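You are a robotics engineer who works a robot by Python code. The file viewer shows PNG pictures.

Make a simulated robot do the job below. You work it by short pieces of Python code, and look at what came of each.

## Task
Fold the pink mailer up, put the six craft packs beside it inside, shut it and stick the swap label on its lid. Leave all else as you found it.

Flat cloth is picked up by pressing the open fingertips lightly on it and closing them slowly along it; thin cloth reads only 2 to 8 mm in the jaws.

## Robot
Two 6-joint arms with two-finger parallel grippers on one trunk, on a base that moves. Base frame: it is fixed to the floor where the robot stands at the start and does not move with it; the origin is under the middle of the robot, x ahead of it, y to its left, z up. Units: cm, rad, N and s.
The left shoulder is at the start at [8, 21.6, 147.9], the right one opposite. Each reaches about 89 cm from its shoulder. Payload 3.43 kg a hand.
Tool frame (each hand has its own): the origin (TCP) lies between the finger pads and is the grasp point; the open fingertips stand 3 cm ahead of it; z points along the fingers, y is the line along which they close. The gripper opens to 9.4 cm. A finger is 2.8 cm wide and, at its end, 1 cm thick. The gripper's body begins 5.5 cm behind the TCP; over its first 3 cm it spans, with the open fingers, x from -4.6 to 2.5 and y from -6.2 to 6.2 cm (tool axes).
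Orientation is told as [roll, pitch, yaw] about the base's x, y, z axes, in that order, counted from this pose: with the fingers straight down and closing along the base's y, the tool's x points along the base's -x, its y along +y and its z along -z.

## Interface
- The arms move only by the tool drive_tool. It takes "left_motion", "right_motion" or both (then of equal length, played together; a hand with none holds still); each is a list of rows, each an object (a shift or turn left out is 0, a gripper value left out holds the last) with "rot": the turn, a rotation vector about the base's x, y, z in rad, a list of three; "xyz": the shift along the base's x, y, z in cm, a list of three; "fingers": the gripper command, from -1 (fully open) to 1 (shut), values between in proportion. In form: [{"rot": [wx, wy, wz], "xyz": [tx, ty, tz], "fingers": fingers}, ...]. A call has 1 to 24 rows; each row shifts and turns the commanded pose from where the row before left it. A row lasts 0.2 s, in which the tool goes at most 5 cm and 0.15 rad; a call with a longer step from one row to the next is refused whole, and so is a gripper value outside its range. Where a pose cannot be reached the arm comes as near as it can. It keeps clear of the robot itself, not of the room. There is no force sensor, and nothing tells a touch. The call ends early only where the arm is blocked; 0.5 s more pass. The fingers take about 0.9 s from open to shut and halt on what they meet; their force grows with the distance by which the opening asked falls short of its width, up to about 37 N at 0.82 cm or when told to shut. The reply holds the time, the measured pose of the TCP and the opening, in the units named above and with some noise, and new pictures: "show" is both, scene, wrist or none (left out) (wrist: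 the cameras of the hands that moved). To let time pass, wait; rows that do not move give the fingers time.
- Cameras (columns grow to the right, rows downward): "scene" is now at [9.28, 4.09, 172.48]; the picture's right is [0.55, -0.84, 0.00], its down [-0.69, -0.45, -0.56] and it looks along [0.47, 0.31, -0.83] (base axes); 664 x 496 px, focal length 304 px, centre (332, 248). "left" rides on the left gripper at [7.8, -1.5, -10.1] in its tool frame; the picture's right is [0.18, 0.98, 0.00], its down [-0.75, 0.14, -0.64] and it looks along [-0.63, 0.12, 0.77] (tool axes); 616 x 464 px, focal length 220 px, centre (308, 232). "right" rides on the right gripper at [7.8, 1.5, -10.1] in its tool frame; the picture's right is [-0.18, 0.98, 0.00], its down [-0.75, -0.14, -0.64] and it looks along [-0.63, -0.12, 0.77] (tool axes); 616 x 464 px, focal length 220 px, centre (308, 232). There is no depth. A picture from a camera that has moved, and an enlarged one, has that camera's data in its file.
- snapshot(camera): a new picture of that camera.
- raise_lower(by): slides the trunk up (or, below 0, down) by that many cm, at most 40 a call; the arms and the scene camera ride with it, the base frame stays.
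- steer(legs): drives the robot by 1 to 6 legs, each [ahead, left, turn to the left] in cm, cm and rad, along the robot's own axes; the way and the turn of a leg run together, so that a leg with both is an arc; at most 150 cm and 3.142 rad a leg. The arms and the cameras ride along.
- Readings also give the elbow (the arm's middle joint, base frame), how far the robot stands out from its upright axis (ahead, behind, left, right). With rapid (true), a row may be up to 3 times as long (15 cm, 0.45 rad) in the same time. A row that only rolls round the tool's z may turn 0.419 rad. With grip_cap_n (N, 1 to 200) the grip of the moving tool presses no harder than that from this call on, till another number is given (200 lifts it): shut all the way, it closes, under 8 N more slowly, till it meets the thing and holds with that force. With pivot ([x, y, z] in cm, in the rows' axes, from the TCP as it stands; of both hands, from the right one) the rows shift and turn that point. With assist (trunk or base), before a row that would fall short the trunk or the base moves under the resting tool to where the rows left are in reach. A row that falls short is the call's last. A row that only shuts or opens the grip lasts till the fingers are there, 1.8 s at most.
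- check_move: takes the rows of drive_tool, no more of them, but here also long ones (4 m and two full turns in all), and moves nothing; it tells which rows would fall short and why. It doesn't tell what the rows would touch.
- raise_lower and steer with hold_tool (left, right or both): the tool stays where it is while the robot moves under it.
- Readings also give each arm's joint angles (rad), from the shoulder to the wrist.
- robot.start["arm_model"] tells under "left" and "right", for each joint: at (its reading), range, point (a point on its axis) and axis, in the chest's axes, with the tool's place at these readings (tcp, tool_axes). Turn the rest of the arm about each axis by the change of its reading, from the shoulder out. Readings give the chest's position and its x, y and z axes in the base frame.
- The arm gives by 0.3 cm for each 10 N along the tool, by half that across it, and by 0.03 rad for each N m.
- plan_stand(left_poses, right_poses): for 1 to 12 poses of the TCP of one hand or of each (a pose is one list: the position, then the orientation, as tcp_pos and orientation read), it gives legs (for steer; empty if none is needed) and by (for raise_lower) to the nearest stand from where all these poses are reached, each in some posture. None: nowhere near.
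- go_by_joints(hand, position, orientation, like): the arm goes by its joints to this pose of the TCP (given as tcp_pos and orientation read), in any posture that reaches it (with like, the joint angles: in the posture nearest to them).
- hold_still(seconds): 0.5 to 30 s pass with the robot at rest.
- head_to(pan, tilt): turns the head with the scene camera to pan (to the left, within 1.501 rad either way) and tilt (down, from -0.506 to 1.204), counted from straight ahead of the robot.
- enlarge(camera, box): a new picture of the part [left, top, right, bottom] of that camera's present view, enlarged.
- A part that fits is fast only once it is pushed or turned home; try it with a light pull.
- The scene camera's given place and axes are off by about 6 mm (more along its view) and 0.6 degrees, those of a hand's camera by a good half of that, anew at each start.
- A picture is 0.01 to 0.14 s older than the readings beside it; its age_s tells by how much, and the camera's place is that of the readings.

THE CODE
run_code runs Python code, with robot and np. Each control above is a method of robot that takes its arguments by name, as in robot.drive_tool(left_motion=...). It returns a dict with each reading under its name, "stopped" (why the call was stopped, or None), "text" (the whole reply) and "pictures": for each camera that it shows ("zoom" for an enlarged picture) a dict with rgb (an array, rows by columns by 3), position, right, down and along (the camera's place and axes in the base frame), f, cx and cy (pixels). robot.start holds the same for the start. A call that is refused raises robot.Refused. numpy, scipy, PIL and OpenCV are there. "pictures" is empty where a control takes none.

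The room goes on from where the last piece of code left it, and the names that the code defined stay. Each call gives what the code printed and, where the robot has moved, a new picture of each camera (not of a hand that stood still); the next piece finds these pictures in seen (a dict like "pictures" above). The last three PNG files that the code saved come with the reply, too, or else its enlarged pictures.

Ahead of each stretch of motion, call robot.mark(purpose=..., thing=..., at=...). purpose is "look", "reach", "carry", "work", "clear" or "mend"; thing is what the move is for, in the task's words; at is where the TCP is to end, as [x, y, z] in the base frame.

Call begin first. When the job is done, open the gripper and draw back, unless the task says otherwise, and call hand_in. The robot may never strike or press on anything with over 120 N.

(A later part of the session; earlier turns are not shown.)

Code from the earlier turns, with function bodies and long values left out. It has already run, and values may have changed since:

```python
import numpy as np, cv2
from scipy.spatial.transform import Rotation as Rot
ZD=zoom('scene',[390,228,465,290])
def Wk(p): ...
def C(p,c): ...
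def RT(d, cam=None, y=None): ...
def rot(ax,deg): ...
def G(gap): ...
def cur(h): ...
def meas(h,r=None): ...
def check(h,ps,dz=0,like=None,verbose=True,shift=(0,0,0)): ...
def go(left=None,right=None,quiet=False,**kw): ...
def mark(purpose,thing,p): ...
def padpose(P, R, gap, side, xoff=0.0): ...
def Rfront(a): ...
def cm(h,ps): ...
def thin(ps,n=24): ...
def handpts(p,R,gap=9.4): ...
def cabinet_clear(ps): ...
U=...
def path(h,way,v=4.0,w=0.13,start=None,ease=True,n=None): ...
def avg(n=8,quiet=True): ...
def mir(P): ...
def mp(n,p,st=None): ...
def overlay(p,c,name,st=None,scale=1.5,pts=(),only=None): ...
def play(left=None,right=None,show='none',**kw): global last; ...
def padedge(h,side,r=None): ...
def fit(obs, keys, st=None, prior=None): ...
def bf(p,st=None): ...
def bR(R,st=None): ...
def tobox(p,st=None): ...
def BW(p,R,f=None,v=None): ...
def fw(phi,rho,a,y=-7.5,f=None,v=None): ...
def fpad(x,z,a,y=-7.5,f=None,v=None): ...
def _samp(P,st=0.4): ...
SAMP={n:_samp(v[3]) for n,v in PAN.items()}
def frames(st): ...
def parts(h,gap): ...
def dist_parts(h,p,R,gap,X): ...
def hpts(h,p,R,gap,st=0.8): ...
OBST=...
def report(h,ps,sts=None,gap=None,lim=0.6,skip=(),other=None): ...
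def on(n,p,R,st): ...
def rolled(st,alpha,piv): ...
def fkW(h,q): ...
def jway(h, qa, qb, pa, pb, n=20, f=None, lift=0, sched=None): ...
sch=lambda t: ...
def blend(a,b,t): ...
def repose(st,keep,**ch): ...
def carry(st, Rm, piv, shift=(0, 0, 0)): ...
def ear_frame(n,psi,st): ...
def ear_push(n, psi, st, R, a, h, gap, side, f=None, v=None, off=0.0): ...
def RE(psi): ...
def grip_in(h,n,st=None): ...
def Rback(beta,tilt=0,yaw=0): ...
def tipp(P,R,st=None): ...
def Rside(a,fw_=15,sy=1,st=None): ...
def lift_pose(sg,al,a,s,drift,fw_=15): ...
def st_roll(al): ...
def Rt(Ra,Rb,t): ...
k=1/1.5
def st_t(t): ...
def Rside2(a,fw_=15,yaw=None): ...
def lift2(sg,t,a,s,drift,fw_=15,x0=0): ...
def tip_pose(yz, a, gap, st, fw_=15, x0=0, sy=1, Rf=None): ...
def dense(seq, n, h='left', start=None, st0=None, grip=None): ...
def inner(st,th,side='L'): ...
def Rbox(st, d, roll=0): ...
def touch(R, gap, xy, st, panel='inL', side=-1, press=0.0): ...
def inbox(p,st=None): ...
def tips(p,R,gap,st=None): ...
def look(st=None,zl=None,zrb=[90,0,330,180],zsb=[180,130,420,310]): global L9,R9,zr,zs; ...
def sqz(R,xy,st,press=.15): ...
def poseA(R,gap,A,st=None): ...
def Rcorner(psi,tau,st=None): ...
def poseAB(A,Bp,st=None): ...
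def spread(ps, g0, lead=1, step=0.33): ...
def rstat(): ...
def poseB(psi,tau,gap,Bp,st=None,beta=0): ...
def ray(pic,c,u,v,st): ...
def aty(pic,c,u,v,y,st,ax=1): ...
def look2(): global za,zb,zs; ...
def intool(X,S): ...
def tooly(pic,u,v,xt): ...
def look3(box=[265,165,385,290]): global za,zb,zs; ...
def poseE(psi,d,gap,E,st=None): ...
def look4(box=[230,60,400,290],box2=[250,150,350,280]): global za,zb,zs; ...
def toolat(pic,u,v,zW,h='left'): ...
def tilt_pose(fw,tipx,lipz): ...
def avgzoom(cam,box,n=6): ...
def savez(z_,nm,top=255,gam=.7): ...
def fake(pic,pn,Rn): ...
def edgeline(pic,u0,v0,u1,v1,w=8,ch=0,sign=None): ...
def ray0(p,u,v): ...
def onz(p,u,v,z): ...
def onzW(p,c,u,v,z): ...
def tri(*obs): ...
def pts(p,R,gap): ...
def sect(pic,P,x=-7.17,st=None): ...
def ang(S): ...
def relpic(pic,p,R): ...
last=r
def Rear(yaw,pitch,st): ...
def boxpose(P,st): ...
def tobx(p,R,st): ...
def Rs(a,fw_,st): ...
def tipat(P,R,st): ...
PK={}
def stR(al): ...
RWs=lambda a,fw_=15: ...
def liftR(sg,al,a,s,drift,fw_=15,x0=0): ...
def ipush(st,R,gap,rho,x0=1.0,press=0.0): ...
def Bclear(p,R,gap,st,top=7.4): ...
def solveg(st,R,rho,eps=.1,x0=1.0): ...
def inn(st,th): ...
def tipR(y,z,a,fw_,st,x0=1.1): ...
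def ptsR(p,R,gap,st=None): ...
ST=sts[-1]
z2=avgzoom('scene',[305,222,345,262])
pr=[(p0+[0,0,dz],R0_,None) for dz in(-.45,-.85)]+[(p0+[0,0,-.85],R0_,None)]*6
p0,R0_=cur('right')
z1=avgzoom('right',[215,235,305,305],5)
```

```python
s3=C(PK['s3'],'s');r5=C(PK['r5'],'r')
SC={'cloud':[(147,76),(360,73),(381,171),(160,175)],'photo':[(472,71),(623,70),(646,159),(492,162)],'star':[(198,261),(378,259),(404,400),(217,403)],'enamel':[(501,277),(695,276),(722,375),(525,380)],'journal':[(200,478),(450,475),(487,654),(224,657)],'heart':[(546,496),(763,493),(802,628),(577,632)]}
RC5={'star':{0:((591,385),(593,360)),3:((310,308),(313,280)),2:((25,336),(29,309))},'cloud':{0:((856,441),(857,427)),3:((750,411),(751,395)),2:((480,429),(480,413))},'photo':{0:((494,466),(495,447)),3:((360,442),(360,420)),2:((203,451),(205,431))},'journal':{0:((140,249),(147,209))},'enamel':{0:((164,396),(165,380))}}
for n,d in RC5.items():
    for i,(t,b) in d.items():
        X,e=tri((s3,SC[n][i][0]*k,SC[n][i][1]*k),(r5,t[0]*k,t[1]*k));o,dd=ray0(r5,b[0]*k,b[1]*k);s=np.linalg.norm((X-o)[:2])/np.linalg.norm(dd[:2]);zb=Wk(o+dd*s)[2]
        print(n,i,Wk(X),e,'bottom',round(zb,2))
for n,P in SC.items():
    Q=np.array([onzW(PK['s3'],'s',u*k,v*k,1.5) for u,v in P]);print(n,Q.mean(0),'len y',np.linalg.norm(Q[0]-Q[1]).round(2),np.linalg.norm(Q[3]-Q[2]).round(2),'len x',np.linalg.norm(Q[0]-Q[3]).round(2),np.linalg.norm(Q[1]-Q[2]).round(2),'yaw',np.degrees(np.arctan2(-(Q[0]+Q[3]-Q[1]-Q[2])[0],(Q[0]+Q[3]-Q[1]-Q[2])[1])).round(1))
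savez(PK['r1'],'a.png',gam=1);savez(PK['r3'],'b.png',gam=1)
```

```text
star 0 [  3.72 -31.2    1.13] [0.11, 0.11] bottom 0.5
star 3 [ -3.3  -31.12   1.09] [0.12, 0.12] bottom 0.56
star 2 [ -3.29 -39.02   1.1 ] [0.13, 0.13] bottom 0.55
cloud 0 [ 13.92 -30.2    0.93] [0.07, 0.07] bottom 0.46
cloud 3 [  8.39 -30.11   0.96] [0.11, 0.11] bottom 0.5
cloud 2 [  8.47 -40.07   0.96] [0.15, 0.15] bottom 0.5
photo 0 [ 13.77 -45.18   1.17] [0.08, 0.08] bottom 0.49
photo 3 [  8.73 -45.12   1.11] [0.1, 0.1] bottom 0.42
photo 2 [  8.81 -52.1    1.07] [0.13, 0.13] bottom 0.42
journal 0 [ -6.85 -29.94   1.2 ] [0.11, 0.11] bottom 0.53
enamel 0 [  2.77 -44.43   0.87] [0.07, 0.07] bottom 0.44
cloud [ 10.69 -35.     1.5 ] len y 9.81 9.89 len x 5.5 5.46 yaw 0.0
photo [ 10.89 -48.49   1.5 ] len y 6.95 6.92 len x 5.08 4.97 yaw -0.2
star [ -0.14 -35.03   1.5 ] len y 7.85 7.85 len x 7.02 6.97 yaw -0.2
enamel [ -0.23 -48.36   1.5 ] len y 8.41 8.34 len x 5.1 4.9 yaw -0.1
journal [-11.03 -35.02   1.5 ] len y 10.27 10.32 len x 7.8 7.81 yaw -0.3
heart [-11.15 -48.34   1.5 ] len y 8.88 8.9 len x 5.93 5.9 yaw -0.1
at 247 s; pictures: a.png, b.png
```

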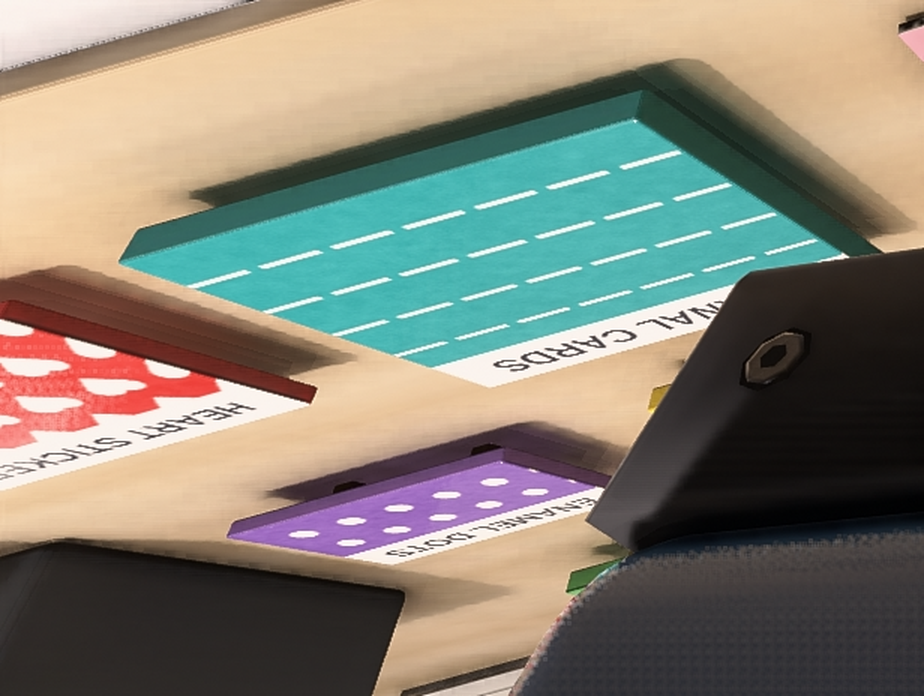

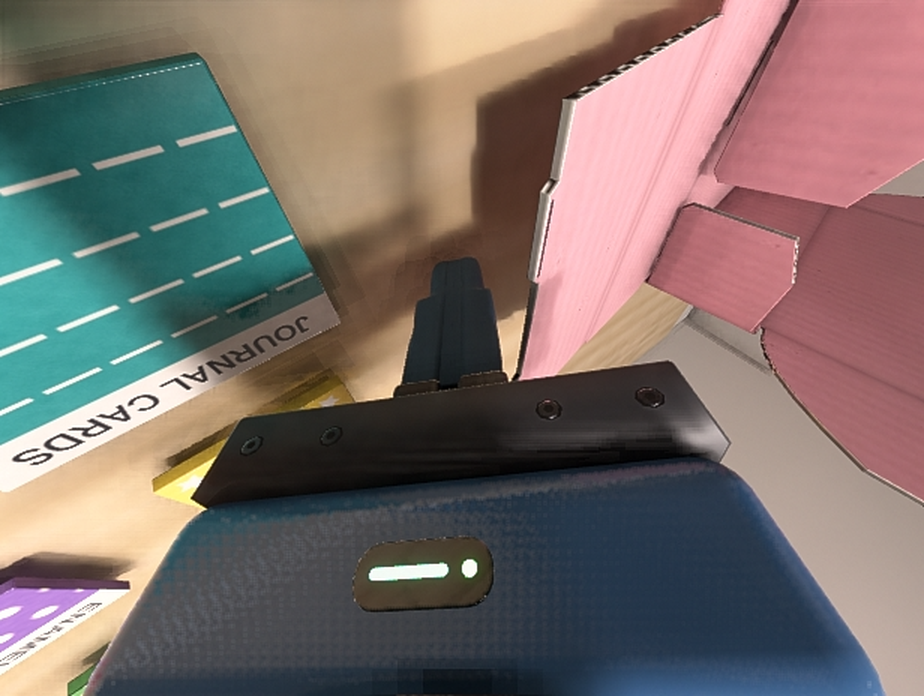

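```python
from scipy.ndimage import gaussian_filter1d
def flow(h,way,v=4.4,w=0.135,start=None,sm=0.55,n=None,ramp=(.45,.8),rampo=(.7,.35)):
    # smooth rows through waypoints (p,R,f[,speed]); a grip value is sent when its leg begins
    p,R=start if start is not None else cur(h);K=[(p,R,None)];T=[0]
    for wp in way:
        q,Q=np.array(wp[0],float),wp[1];vv=wp[3] if len(wp)>3 else v
        T.append(T[-1]+max(np.linalg.norm(q-p)/vv,np.linalg.norm(Rot.from_matrix(Q@R.T).as_rotvec())/w,1e-6));K.append((q,Q,wp[2]));p,R=q,Q
    N=400;ts=np.linspace(0,T[-1],N);qs=[Rot.from_matrix(k_[1]).as_quat() for k_ in K]
    for i in range(1,len(qs)):
        if qs[i]@qs[i-1]<0: qs[i]=-qs[i]
    X=np.zeros((N,7))
    for j,t in enumerate(ts):
        i=min(max(np.searchsorted(T,t-1e-9),1),len(T)-1);s=np.clip((t-T[i-1])/(T[i]-T[i-1]),0,1)
        q=Rot.from_matrix(Rt(K[i-1][1],K[i][1],s)).as_quat();q*=np.sign(q@qs[i]);X[j]=[*(K[i-1][0]+(K[i][0]-K[i-1][0])*s),*q]
    Y=np.vstack([2*X[0]-X[:0:-1],X,2*X[-1]-X[-2::-1]]);Y=gaussian_filter1d(Y,max(min(sm/T[-1],.2)*N,1e-3),axis=0,mode='nearest')[N-1:2*N-1];Y[0]=X[0];Y[-1]=X[-1]
    if T[-1]>sum(ramp)+sum(rampo):
        m_=max(int(np.ceil(T[-1]-sum(ramp)-sum(rampo)-1e-6)),(n or 0)-len(ramp)-len(rampo));stp=np.array(list(ramp)+[1]*m_+list(rampo))
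    else: stp=np.ones(max(1,int(np.ceil(T[-1]*1.25)),n or 0))
    tt=np.cumsum(stp)/stp.sum()*T[-1];out=[];sent=0
    for t in tt:
        y=np.array([np.interp(t,ts,Y[:,c]) for c in range(7)]);i=min(max(np.searchsorted(T,t-1e-9),1),len(T)-1);f=None
        for j in range(sent+1,i+1):
            if K[j][2] is not None: f=K[j][2]
        sent=i;out.append((y[:3],Rot.from_quat(y[3:]).as_matrix(),f))
    return out
PACK={'journal':((-10.8,-35.1),7.85,10.35,.70),'star':((0.2,-35.1),7.0,7.9,.57),'heart':((-10.85,-48.6),5.95,8.95,.42),'cloud':((11.17,-35.15),5.5,9.95,.45),'enamel':((0.2,-48.62),5.0,8.45,.43),'photo':((11.25,-48.65),5.0,7.0,.67)}
for n,P in SC.items(): print(n,np.array([onzW(PK['s3'],'s',u*k,v*k,.48+PACK[n][3]) for u,v in P]).mean(0))
PK['s4']=avgzoom('scene',[475,195,565,265],6);savez(PK['s4'],'a.png',gam=.8)
savez(U['rd'],'b.png',gam=.8);savez(ZD,'c.png',gam=.8)
print(Wk(U['rd']['position']),Wk(ZD['position']),Wk(PK['s4']['position']))
```

```text
cloud [ 11.1  -35.18   0.93]
photo [ 11.14 -48.67   1.15]
star [  0.12 -35.18   1.05]
enamel [  0.11 -48.65   0.91]
journal [-10.89 -35.12   1.18]
heart [-10.89 -48.64   0.9 ]
[-10.23 -42.37  33.05] [-59.26 -57.17  91.34] [-44.1  -10.01  77.81]
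at 247 s; pictures: a.png, b.png, c.png
```

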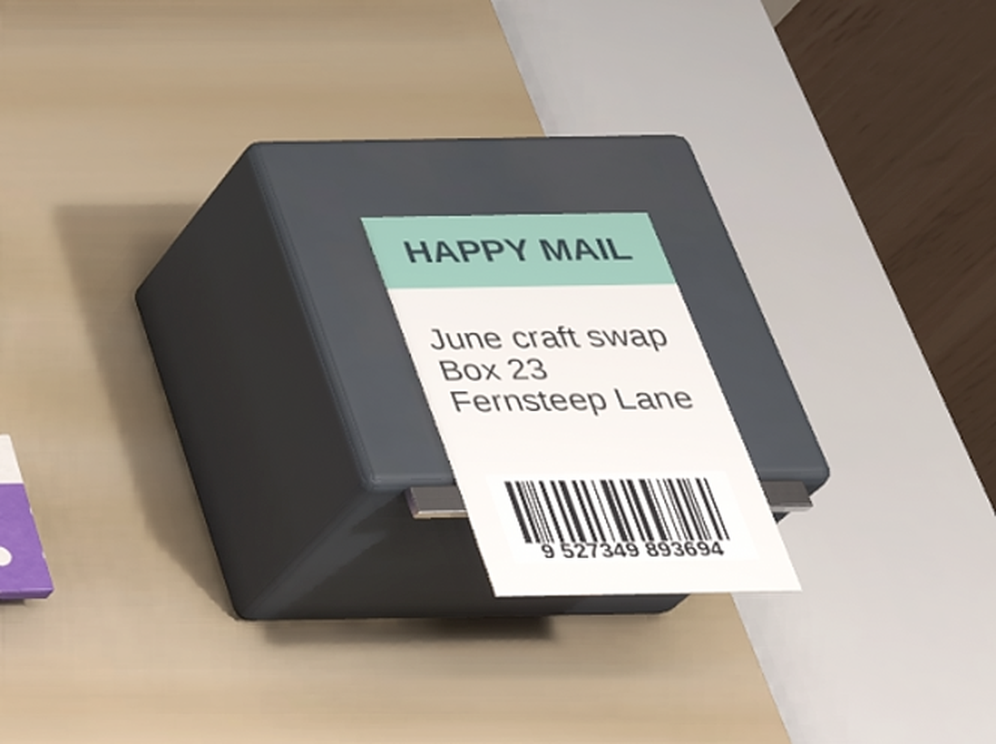

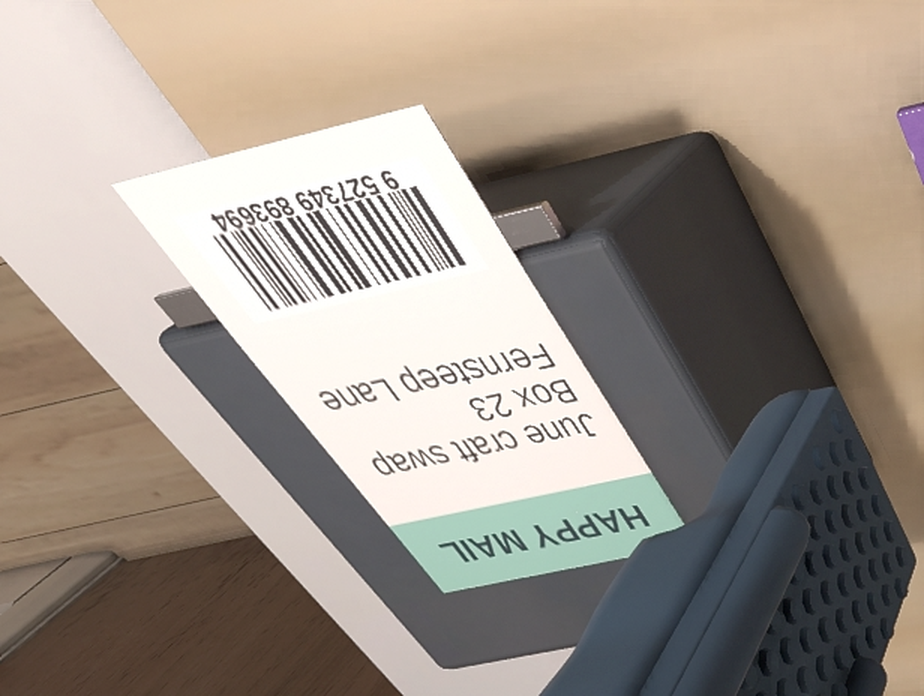

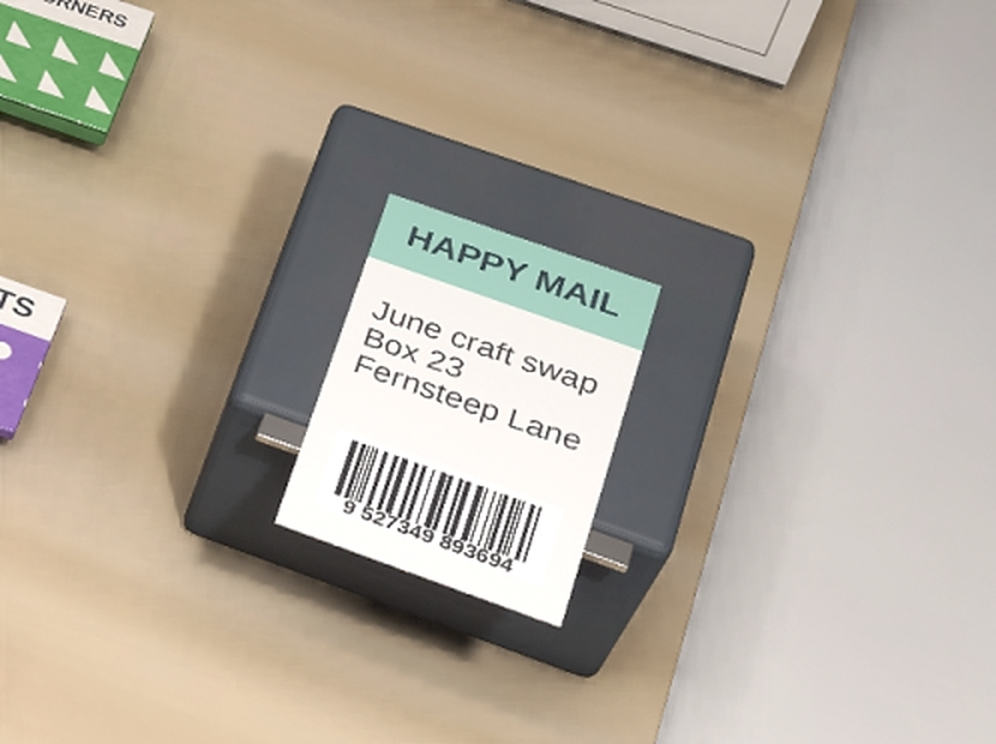

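```python
s4=C(PK['s4'],'s');rd=C(U['rd'],'r');zd=C(ZD,'s')
for nm,a,b,c in(('lab near-left',(496,597),(423,105),(275,523)),('lab near-right',(802,590),(112,184),(562,627)),('lab far-right',(649,212),(443,593),(661,286)),('lab far-left',(360,217),None,(388,194)),('top near-left',(372,483),(600,238),(237,403)),('top near-right',(828,475),(160,338),(668,552)),('top far-right',(686,137),(443,666),(753,243)),('top far-left',(252,143),None,(338,106)),('bot near-left',(240,618),(712,133),(186,528)),('lip left',(414,517),(545,202),(256,440))):
    ob=[(s4,a[0]*k,a[1]*k),(zd,c[0]*k,c[1]*k)]+([(rd,b[0]*k,b[1]*k)] if b else [])
    X,e=tri(*ob);X2=tri(ob[0],ob[2]) if b else None;print(nm,Wk(X),e,Wk(X2[0]) if b else '',X2[1] if b else '')
PACK={'journal':((-10.85,-35.12),7.85,10.35,.70),'star':((0.15,-35.15),7.0,7.9,.57),'heart':((-10.87,-48.62),5.95,8.95,.42),'cloud':((11.13,-35.16),5.5,9.95,.45),'enamel':((0.15,-48.63),5.0,8.45,.43),'photo':((11.18,-48.66),5.0,7.0,.67)}
Rv=RT([0,0,-1],cam=[0,-1,0])
ST={**ST,'spR':90,'inR':90,'spL':87,'inL':93}
for n,(c,sx,sy,t) in PACK.items():
    print(n,end=' ');check('right',[(np.array([*c,z]),Rv,None) for z in(3.1,5,7,9)],like=[-.3,0.2,0,1.6,0,-1.6,-1.2])
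for z in(3.1,6.4,9,12): print(z,end=' ');check('right',[(mp('base',[0.3,-1.5,z],ST),Rv,None)],like=[-.6,0.2,0,1.6,0,-1.6,-1.0])
```

```text
lab near-left [ -6.15 -60.36   7.13] [0.05, 0.0, 0.05] [ -6.14 -60.38   7.1 ] [0.05, 0.05]
lab near-right [ -6.14 -67.96   7.15] [0.04, 0.01, 0.03] [ -6.18 -67.84   7.27] [0.02, 0.02]
lab far-right [  5.2  -67.93   7.32] [0.03, 0.01, 0.03] [  5.08 -67.76   7.5 ] [0.02, 0.02]
lab far-left [  5.27 -60.32   7.21] [0.02, 0.02]  
top near-left [ -2.78 -58.41   6.93] [0.08, 0.07, 0.08] [ -2.8  -58.34   7.07] [0.07, 0.07]
top near-right [ -2.77 -69.97   6.98] [0.05, 0.05, 0.07] [ -2.89 -69.71   7.23] [0.02, 0.02]
top far-right [  7.81 -69.97   7.04] [0.04, 0.04, 0.08] [  7.76 -69.92   7.07] [0.06, 0.06]
top far-left [  7.82 -58.23   7.05] [0.05, 0.05]  
bot near-left [ -2.79 -58.32  -0.13] [0.03, 0.03, 0.03] [ -2.83 -58.27  -0.07] [0.03, 0.03]
lip left [ -3.74 -59.19   6.91] [0.06, 0.01, 0.06] [ -3.77 -59.13   7.01] [0.05, 0.05]
journal right rows 4 margin (np.float64(-0.05), 'row', 3, 'joint', 6) max joint step 0.06 wrist dist 46.8 end q [ 0.08  0.06  0.    2.   -0.   -2.06 -1.67]
star right rows 4 margin (np.float64(0.05), 'row', 3, 'joint', 6) max joint step 0.06 wrist dist 55.6 end q [ 0.06  0.35  0.    1.6  -0.   -1.96 -1.65]
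heart right rows 4 margin (np.float64(-0.03), 'row', 3, 'joint', 6) max joint step 0.06 wrist dist 49.7 end q [ 0.43  0.16  0.    1.87 -0.   -2.04 -2.02]
cloud right rows 4 margin (np.float64(0.27), 'row', 3, 'joint', 6) max joint step 0.08 wrist dist 65.1 end q [ 0.04  0.68  0.    1.05 -0.   -1.73 -1.64]
enamel right rows 4 margin (np.float64(0.09), 'row', 3, 'joint', 6) max joint step 0.06 wrist dist 58.1 end q [ 0.33  0.43  0.    1.48 -0.   -1.91 -1.92]
photo right rows 4 margin (np.float64(0.36), 'row', 3, 'joint', 6) max joint step 0.12 wrist dist 67.3 end q [ 0.27  0.78  0.    0.87 -0.   -1.65 -1.86]
3.1 right rows 1 margin (np.float64(0.29), 'row', 0, 'joint', 6) max joint step 0 wrist dist 59.0 end q [-0.68  0.43  0.    1.28  0.   -1.72 -0.92]
6.4 right rows 1 margin (np.float64(0.19), 'row', 0, 'joint', 6) max joint step 0 wrist dist 57.3 end q [-0.68  0.44  0.    1.37  0.   -1.82 -0.92]
9 right rows 1 margin (np.float64(0.11), 'row', 0, 'joint', 6) max joint step 0 wrist dist 56.2 end q [-0.68  0.46  0.    1.44  0.   -1.89 -0.92]
12 right rows 1 margin (np.float64(0.03), 'row', 0, 'joint', 6) max joint step 0 wrist dist 54.9 end q [-0.68  0.48  0.    1.5   0.   -1.98 -0.92]
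at 247 s; pictures: none, as the robot has not moved
```

```python
OBST['dispenser']=((-6.4,-70.3,-1),(8.1,-58.0,7.5));OBST['packs']=((-15,-53.5,-1),(14,-29.8,1.25))
SHR=np.array([-45.5,-31,54])
def lean(R,p,deg,sh=SHR):
    d=np.array([p[0]-sh[0],p[1]-sh[1],0]);return rot(np.cross(d,[0,0,1]),deg)@R
print(lean(Rv,[0,-31],10)[:,2])
p,R=meas('right');pc,Rc=cur('right');c=PACK['journal'][0]
w1=(np.array([pc[0],pc[1],5.6]),Rc,G(6.0),1.6)
w2=(np.array([pc[0]-1.2,pc[1]-1.0,12.6]),Rt(Rc,lean(Rv,c,12),.12),None,3.0)
w3=(np.array([c[0]+.3,c[1]+5,11.0]),lean(Rv,c,13),-1.0)
w4=(np.array([*c,6.0]),Rv,None,3.0)
pr=flow('right',[w1,w2,w3,w4]);print(len(pr))
report('right',pr[2:],ST,lim=1.5,other=[(*cur('left'),None)]);check('right',pr);print(cm('right',pr))
mark('reach','craft pack: journal cards',pr[-1][0])
r=go(right=pr,show='both');FAR=1.8
def packpts(n):
    c,sx,sy,t=PACK[n];return [np.array([c[0]+a*sx/2,c[1]+b*sy/2,.48+t]) for a in(-1,1) for b in(-1,1)]
overlay(r['pictures']['right'],'r','b.png',ST,pts=sum([packpts(n) for n in PACK],[]))
zs=avgzoom('scene',[200,160,420,320]);overlay(zs,'s','a.png',ST)
z2=avgzoom('scene',[305,222,365,297]);savez(z2,'c.png',gam=1)
```

```text
[ 0.17  0.   -0.98]
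20
right near: f+/inR 0.1@1, f+/spR 0.3@1, f+/fearR 0.5@1, F+/inR 0.5@1, F+/spR 0.5@1, f+/outR 0.6@4, f+/bearR 0.8@0, F+/outR 1.1@1, F+/fearR 1.2@0
right rows 20 margin (np.float64(0.04), 'row', 19, 'joint', 6) max joint step 0.18 wrist dist 49.9 end q [ 0.08  0.04  0.    1.93 -0.   -1.97 -1.67]
every row is in reach
right at [-10.96 -35.04   5.88] err [-0.11  0.08 -0.12] rot err [-0.002, -0.007, 0.01] gap 9.35
at 251 s; pictures: scene, right, b.png, a.png, c.png
```

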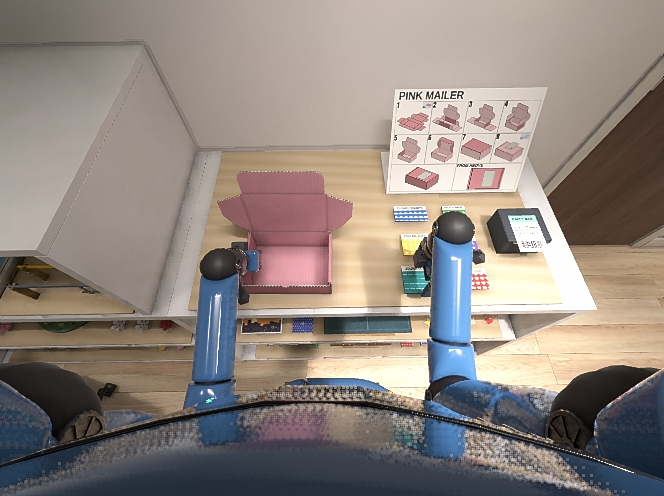

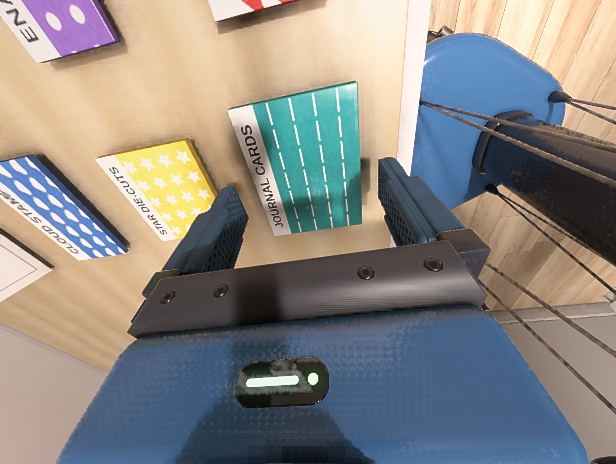

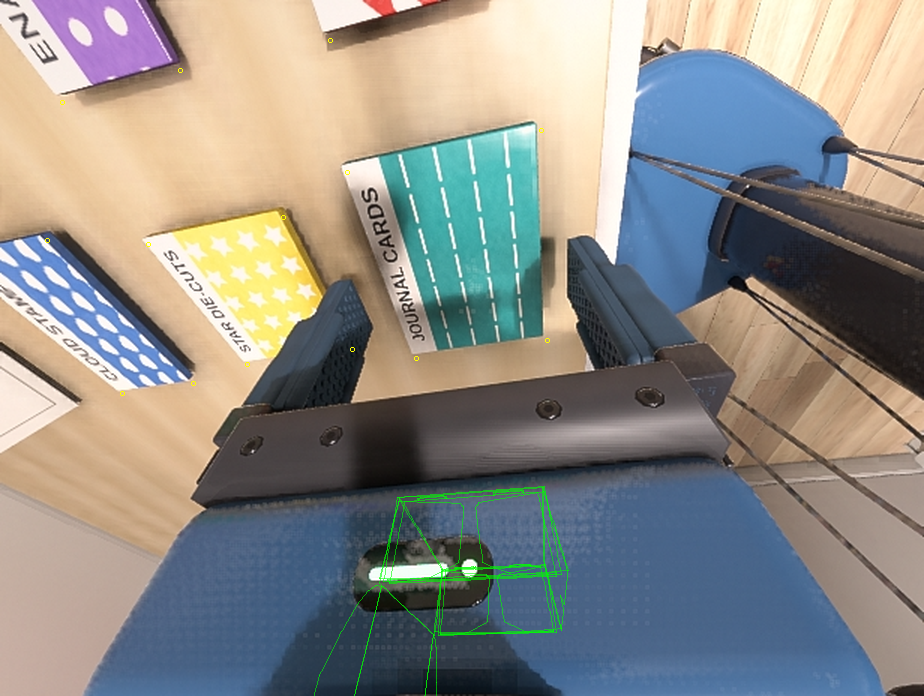

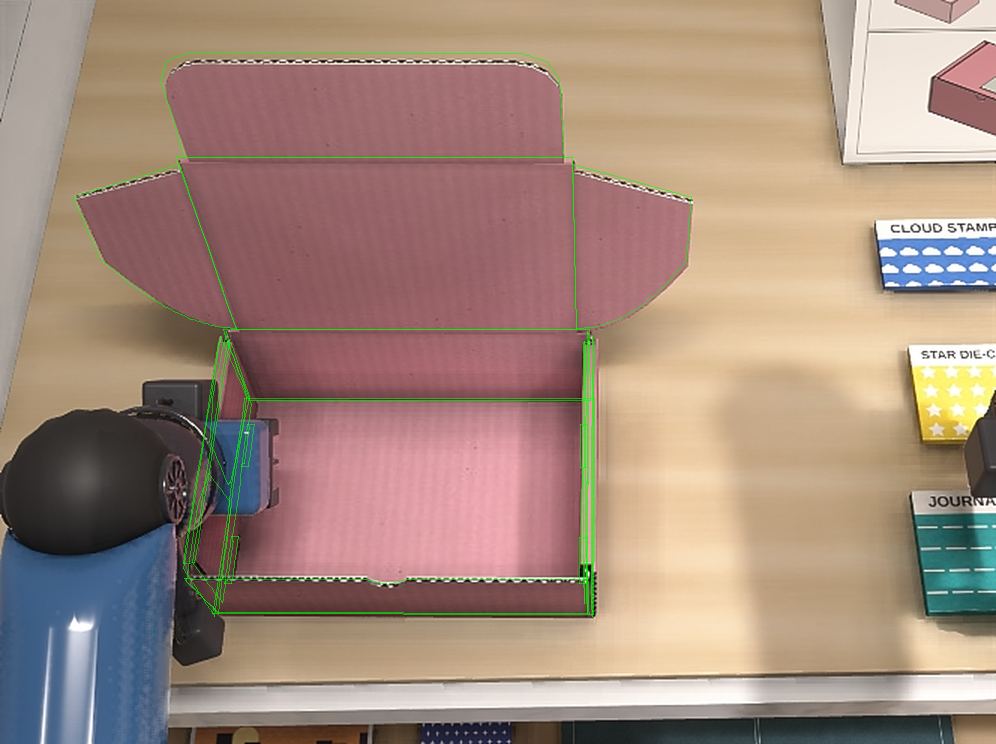

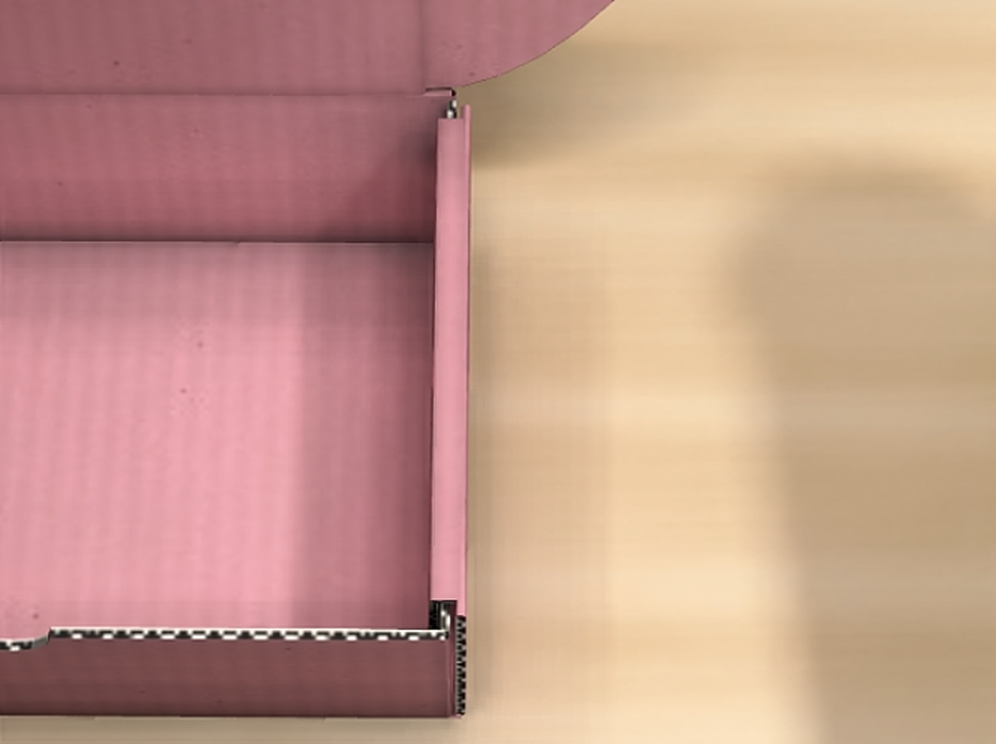

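```python
R9=robot.snapshot(camera='right')['pictures']['right'];r9=C(R9,'r');overlay(R9,'r','b.png',ST,pts=sum([packpts(n) for n in PACK],[]),scale=2.0)
for n,i,uv in(('journal',1,(342,166)),('journal',2,(535,125)),('journal',3,(542,336)),('journal',0,(420,353)),('star',1,(143,238)),('star',2,(279,210)),('cloud',2,(47,233)),('cloud',3,(189,380)),('enamel',0,(59,93)),('enamel',3,(178,63)),('heart',0,(325,32))):
    X,e=tri((s3,SC[n][i][0]*k,SC[n][i][1]*k),(r9,uv[0]*k,uv[1]*k));z=.48+PACK[n][3]
    print(n,i,Wk(X),e,onzW(R9,'r',uv[0]*k,uv[1]*k,z)-onzW(PK['s3'],'s',SC[n][i][0]*k,SC[n][i][1]*k,z))
print(meas('right'))
```

```text
journal 1 [ -6.69 -40.5    0.66] [0.06, 0.06] [ 0.18 -0.25 -0.  ]
journal 2 [-14.63 -40.47   0.67] [0.03, 0.03] [ 0.31 -0.23 -0.  ]
journal 3 [-14.57 -30.02   0.75] [0.04, 0.04] [ 0.31 -0.42 -0.  ]
journal 0 [ -7.01 -30.05   0.93] [0.17, 0.17] [-0.33 -0.36 -0.  ]
star 1 [  3.87 -39.34   0.76] [0.07, 0.07] [ 0.04 -0.24  0.  ]
star 2 [ -3.03 -39.3    0.49] [0.05, 0.05] [ 0.09 -0.34 -0.  ]
cloud 2 [  8.7  -40.36   0.44] [0.01, 0.01] [-0.3  -0.27 -0.  ]
cloud 3 [  8.65 -30.33   0.63] [0.11, 0.11] [ 0.08 -0.38 -0.  ]
enamel 0 [  3.07 -44.73   0.31] [0.03, 0.03] [-0.16 -0.23  0.  ]
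enamel 3 [ -2.19 -44.63   0.51] [0.04, 0.04] [ 0.06 -0.16  0.  ]
heart 0 [ -7.63 -44.44   0.32] [0.01, 0.01] [ 0.08 -0.19 -0.  ]
(array([-10.96, -35.04,   5.88]), array([[ 0.01, -1.  ,  0.01],
       [-1.  , -0.01, -0.  ],
       [ 0.  , -0.01, -1.  ]]))
at 251 s; pictures: b.png
```

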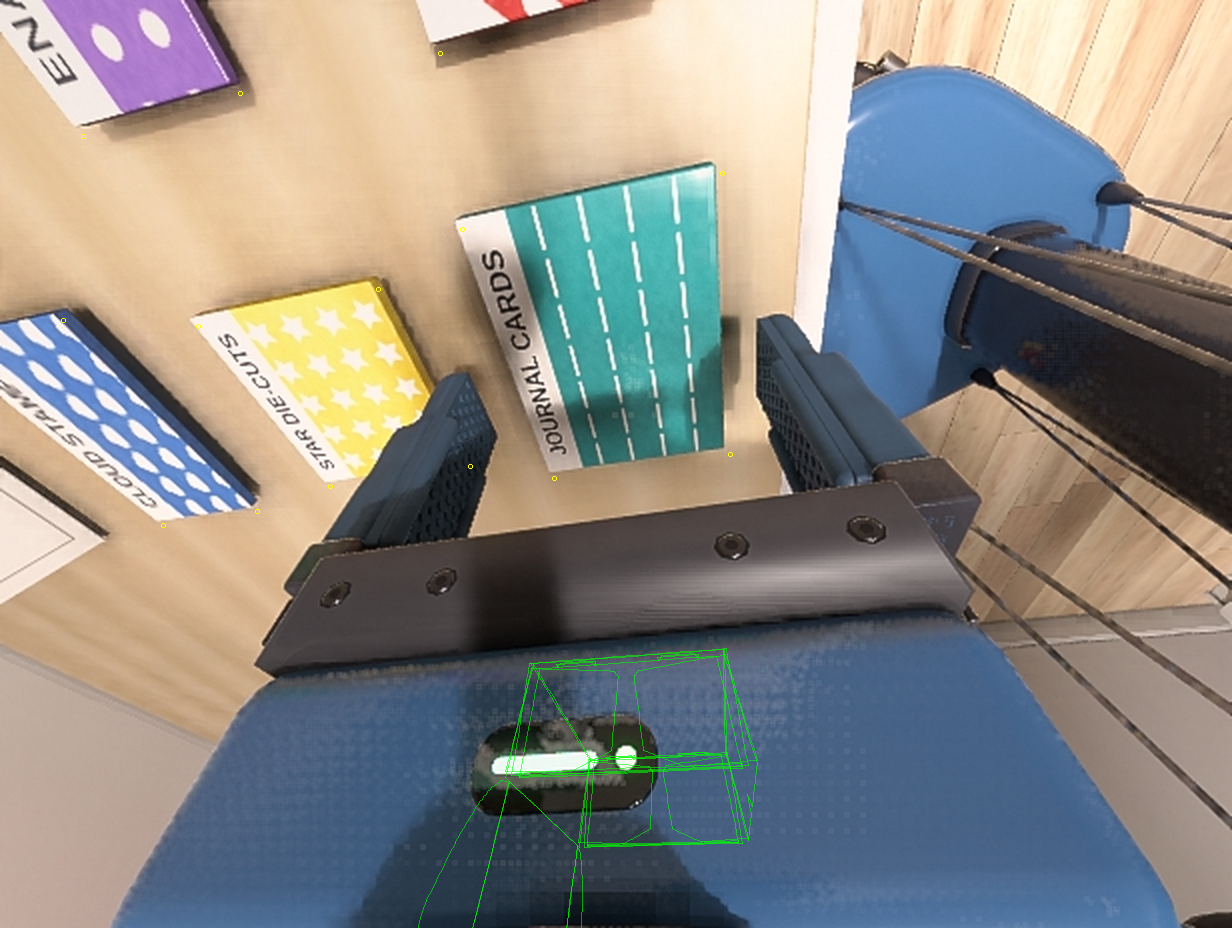

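```python
def grabrows(n,start=None):
    c,sx,sy,t=PACK[n];return np.array([c[0]+0.2,c[1]-0.25,3.05])
def Rplace(): return frames(ST)['base'][0]@Rv
def carry_to(n,zfloor,off=(0,0)):
    p,R=cur('right');c=mp('base',[0.3+off[0],-1.8+off[1],0],ST);Rp=rot([0,0,1],ST['yaw'])@Rv
    way=[(p+[0,0.3,3.2],R,None,2.2),(np.array([p[0]+(c[0]-p[0])*.25,max(p[1]+7,-27),12.0]),lean(Rv,p,11),None),(np.array([c[0],c[1]-7.5,13.8]),lean(Rp,c,10),None),(np.array([c[0],c[1]-.3,12.2]),lean(Rp,c,7),None,3.5),(np.array([c[0],c[1],zfloor+6.5]),Rp,None,3.0),(np.array([c[0],c[1],zfloor+2.95]),Rp,None,2.0)]
    return flow('right',way)
def packclear(n,pr):
    c,sx,sy,t=PACK[n];Q=np.array([[a*sy/2,b*sx/2,z] for a in np.linspace(-1,1,9) for b in np.linspace(-1,1,7) for z in(2.7,2.5-t)]);F=frames(ST);best=9
    X=np.vstack([SAMP[m]@F[m][0].T+F[m][1] for m in('outR','spR','inR','front','back','lid','wingR','inL')])
    from scipy.spatial import cKDTree
    T=cKDTree(X);ds=[round(float(T.query(Q@R.T+p)[0].min()),1) for p,R,f in pr]
    pl_,Rl_=meas('left');dl=min(min(dist_parts('left',pl_,Rl_,1.3,Q@R.T+p).values()) for p,R,f in pr)
    print('pack to box',min(ds),'@',int(np.argmin(ds)),'to left hand',round(dl,1))
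g=grabrows('journal')
pr=flow('right',[(g,Rv,None,1.3)])+[(g,Rv,1.0)]
mark('reach','craft pack: journal cards',g)
r=go(right=pr,grip_cap_n=15,show='wrist');savez(r['pictures']['right'],'a.png',gam=1)
pr=carry_to('journal',0.0);report('right',pr,ST,lim=1.5,other=[(*cur('left'),None)]);packclear('journal',pr);check('right',pr);print(len(pr),cm('right',pr))
```

```text
right at [-10.82 -35.22   3.2 ] err [-0.17  0.15  0.15] rot err [-0.004, -0.007, 0.01] gap 7.77
right near: f+/packs -0.2@0, f-/packs -0.2@0, f+/base 0.1@15, f-/base 0.1@15, f+/board 0.2@15, f-/board 0.2@15, f+/top 0.8@15, f-/top 0.8@15, hand/other 2.0@15
pack to box 2.2 @ 9 to left hand 1.6
right rows 16 margin (np.float64(0.01), 'row', 6, 'joint', 6) max joint step 0.11 wrist dist 58.6 end q [-0.68  0.42  0.    1.31 -0.   -1.72 -0.9 ]
16 every row is in reach
at 253 s; pictures: scene, right, a.png
```

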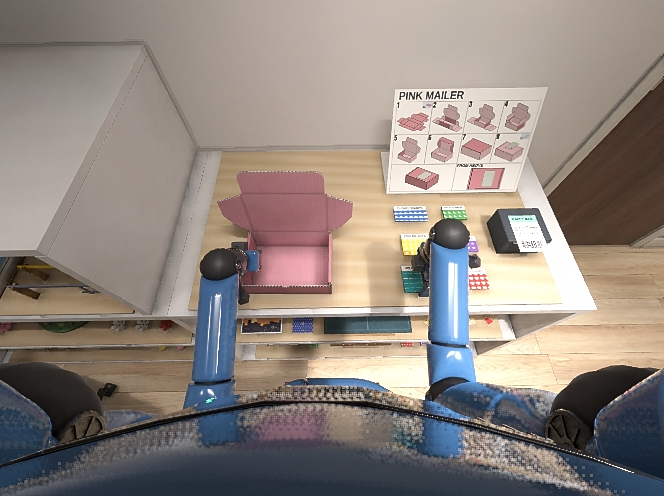

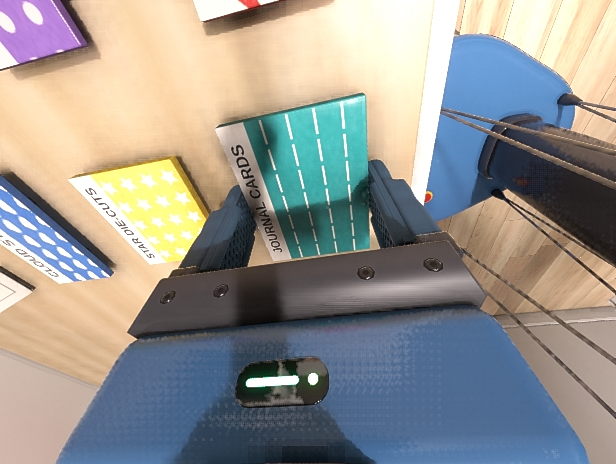

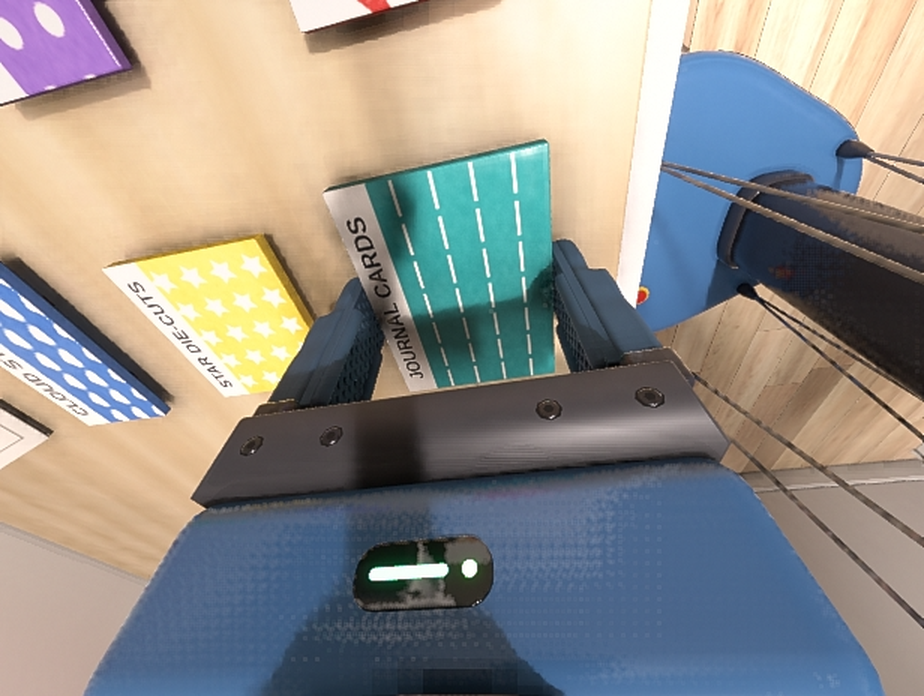

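```python
R9=r['pictures']['right'];p,R=meas('right')
for z in(0.8,1.0,1.2):
    a=onzW(R9,'r',324*k,193*k,z);b=onzW(R9,'r',546*k,144*k,z);c_=onzW(R9,'r',407*k,389*k,z);d=onzW(R9,'r',553*k,373*k,z);print(z,np.linalg.norm(a-b).round(2),np.linalg.norm(c_-d).round(2),(a+b)/2-p)
for i,(p_,R_,f) in enumerate(pr):
    if 3<=i<=8: pr[i]=(p_,lean(R_,p_,3*np.sin(np.pi*(i-2)/7)),f)
check('right',pr)
mark('carry','craft pack: journal cards',pr[-1][0])
r=go(right=pr,show='both');savez(r['pictures']['right'],'a.png',gam=1)
zs=avgzoom('scene',[200,160,420,320],2);overlay(zs,'s','b.png',ST)
```

```text
0.8 7.8 7.95 [ 0.28 -5.   -2.4 ]
1.0 7.67 7.83 [ 0.25 -5.03 -2.2 ]
1.2 7.55 7.7 [ 0.22 -5.07 -2.  ]
right rows 16 margin (np.float64(0.04), 'row', 2, 'joint', 6) max joint step 0.11 wrist dist 58.6 end q [-0.68  0.42  0.    1.31 -0.   -1.72 -0.9 ]
right at [-6.27 -0.67  2.98] err [0.05 0.26 0.03] rot err [-0.0, -0.002, 0.009] gap 7.77
at 257 s; pictures: scene, right, a.png, b.png
```

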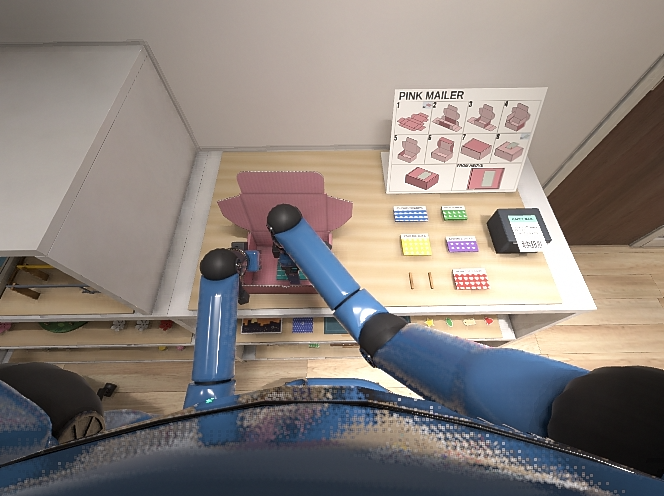

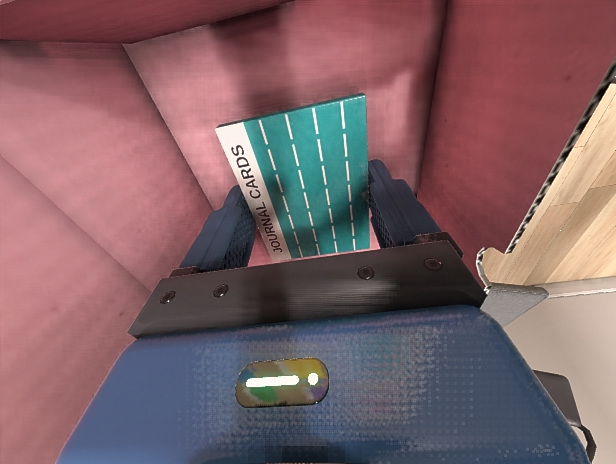

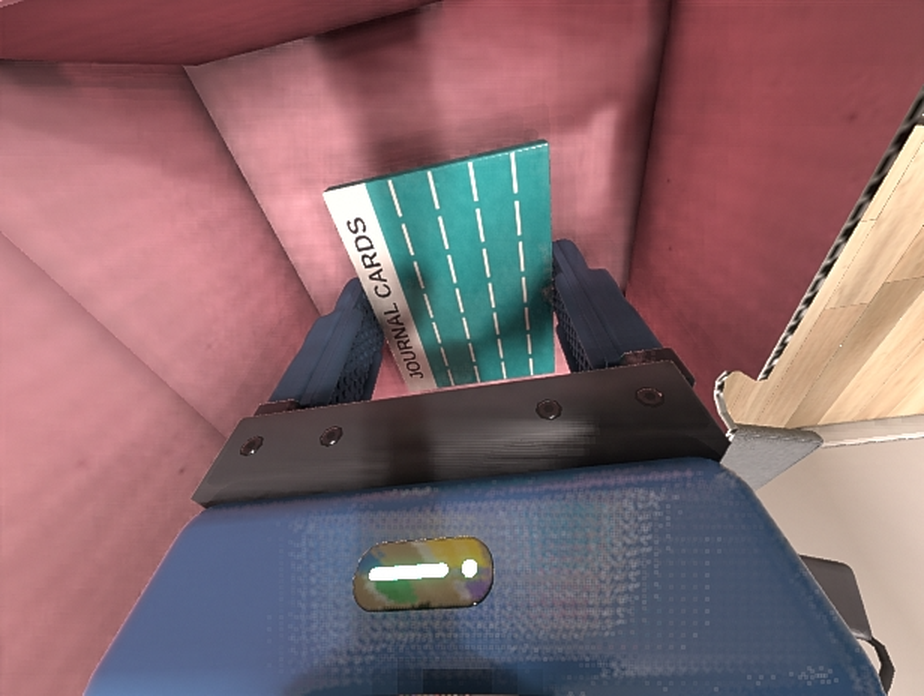

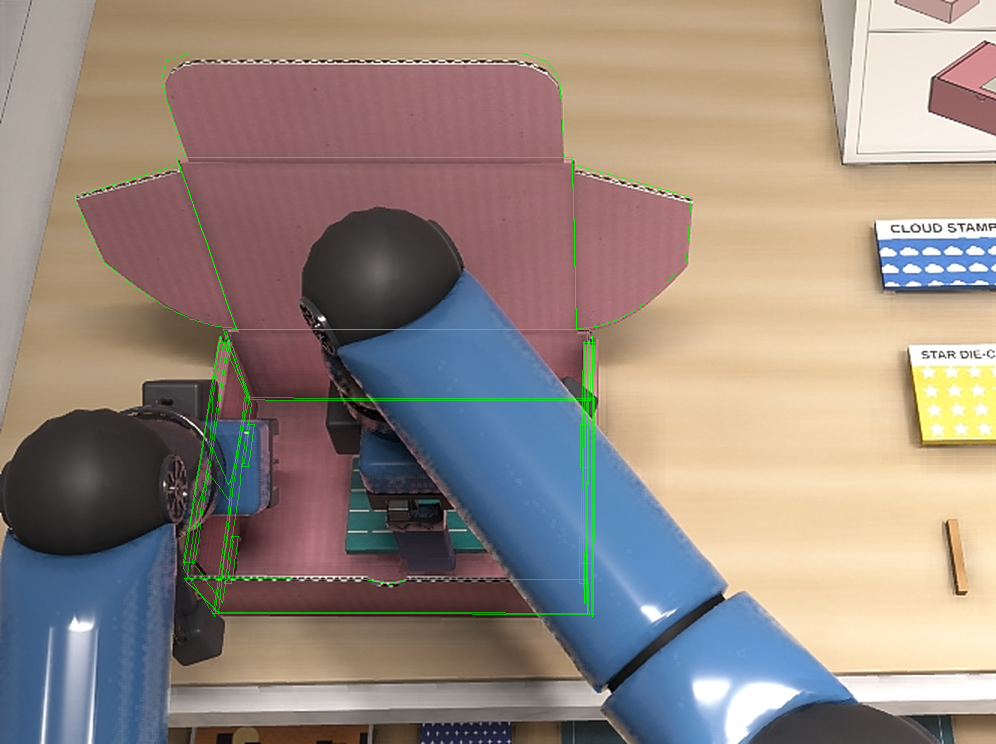

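```python
def fetch(n,gopen):
    c,sx,sy,t=PACK[n];g=np.array([c[0]+0.22,c[1]-0.15,2.87]);p,R=cur('right')
    way=[(np.array([p[0],p[1],p[2]+3.5]),R,None,2.4),(np.array([p[0],p[1]-1.5,12.0]),lean(R,p,8),None),(np.array([p[0]+(g[0]-p[0])*.2,p[1]-10,13.2]),lean(Rv,p,11),G(min(9.4,sx+2.0))),(np.array([g[0]-.2,g[1]+5,10.0]),lean(Rv,g,10 if g[0]<5 else 4),None),(g+[0,0,3.2],Rv,None,3.2),(g,Rv,None,1.6)]
    return [(p,R,G(gopen))]+flow('right',way)+[(g,Rv,1.0)]
def do_fetch(n,gopen,name,prev):
    pr=fetch(n,gopen);report('right',pr[1:-1],ST,gap=gopen,lim=1.5,other=[(*cur('left'),None)],skip=('board','top','packs','base'));q=check('right',pr);assert q is not None
    mark('clear','craft pack: '+prev,pr[3][0]);go(right=pr[:1],quiet=True,grip_cap_n=15)
    mark('reach','craft pack: '+name,pr[-1][0]);r=go(right=pr[1:],grip_cap_n=15,show='wrist')
    assert abs(r['right_finger_gap']-PACK[n][1])<0.45,'gap';return r
def do_carry(n,zf,name,off=(0,0)):
    pr=carry_to(n,zf,off)
    for i,(p_,R_,f) in enumerate(pr):
        if 2<=i<=8: pr[i]=(p_,lean(R_,p_,3*np.sin(np.pi*(i-1)/8)),f)
    report('right',pr,ST,lim=1.5,other=[(*cur('left'),None)],skip=('board','top','packs','base'));packclear(n,pr);q=check('right',pr);assert q is not None
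    mark('carry','craft pack: '+name,pr[-1][0]);r=go(right=pr,show='both');assert abs(r['right_finger_gap']-PACK[n][1])<0.45,'gap';return r
r=do_fetch('star',8.9,'star die-cuts','journal cards');savez(r['pictures']['right'],'a.png',gam=1)
zs=avgzoom('scene',[200,160,420,320],2);overlay(zs,'s','b.png',ST)
```

```text
right near: F-/wingR -0.4@6, f-/wingR -0.4@6, rail/wingR 0.7@6, f-/lid 0.7@5, F-/lid 0.9@5, F-/back 1.4@0, hand/other 2.0@0
right rows 18 margin (np.float64(0.08), 'row', 7, 'joint', 6) max joint step 0.15 wrist dist 58.6 end q [ 0.06  0.32  0.    1.46 -0.   -1.78 -1.65]
right at [  0.37 -35.01   2.83] err [ 0.    0.29 -0.04] rot err [0.0, -0.006, 0.01] gap 6.9
at 263 s; pictures: scene, right, a.png, b.png
```

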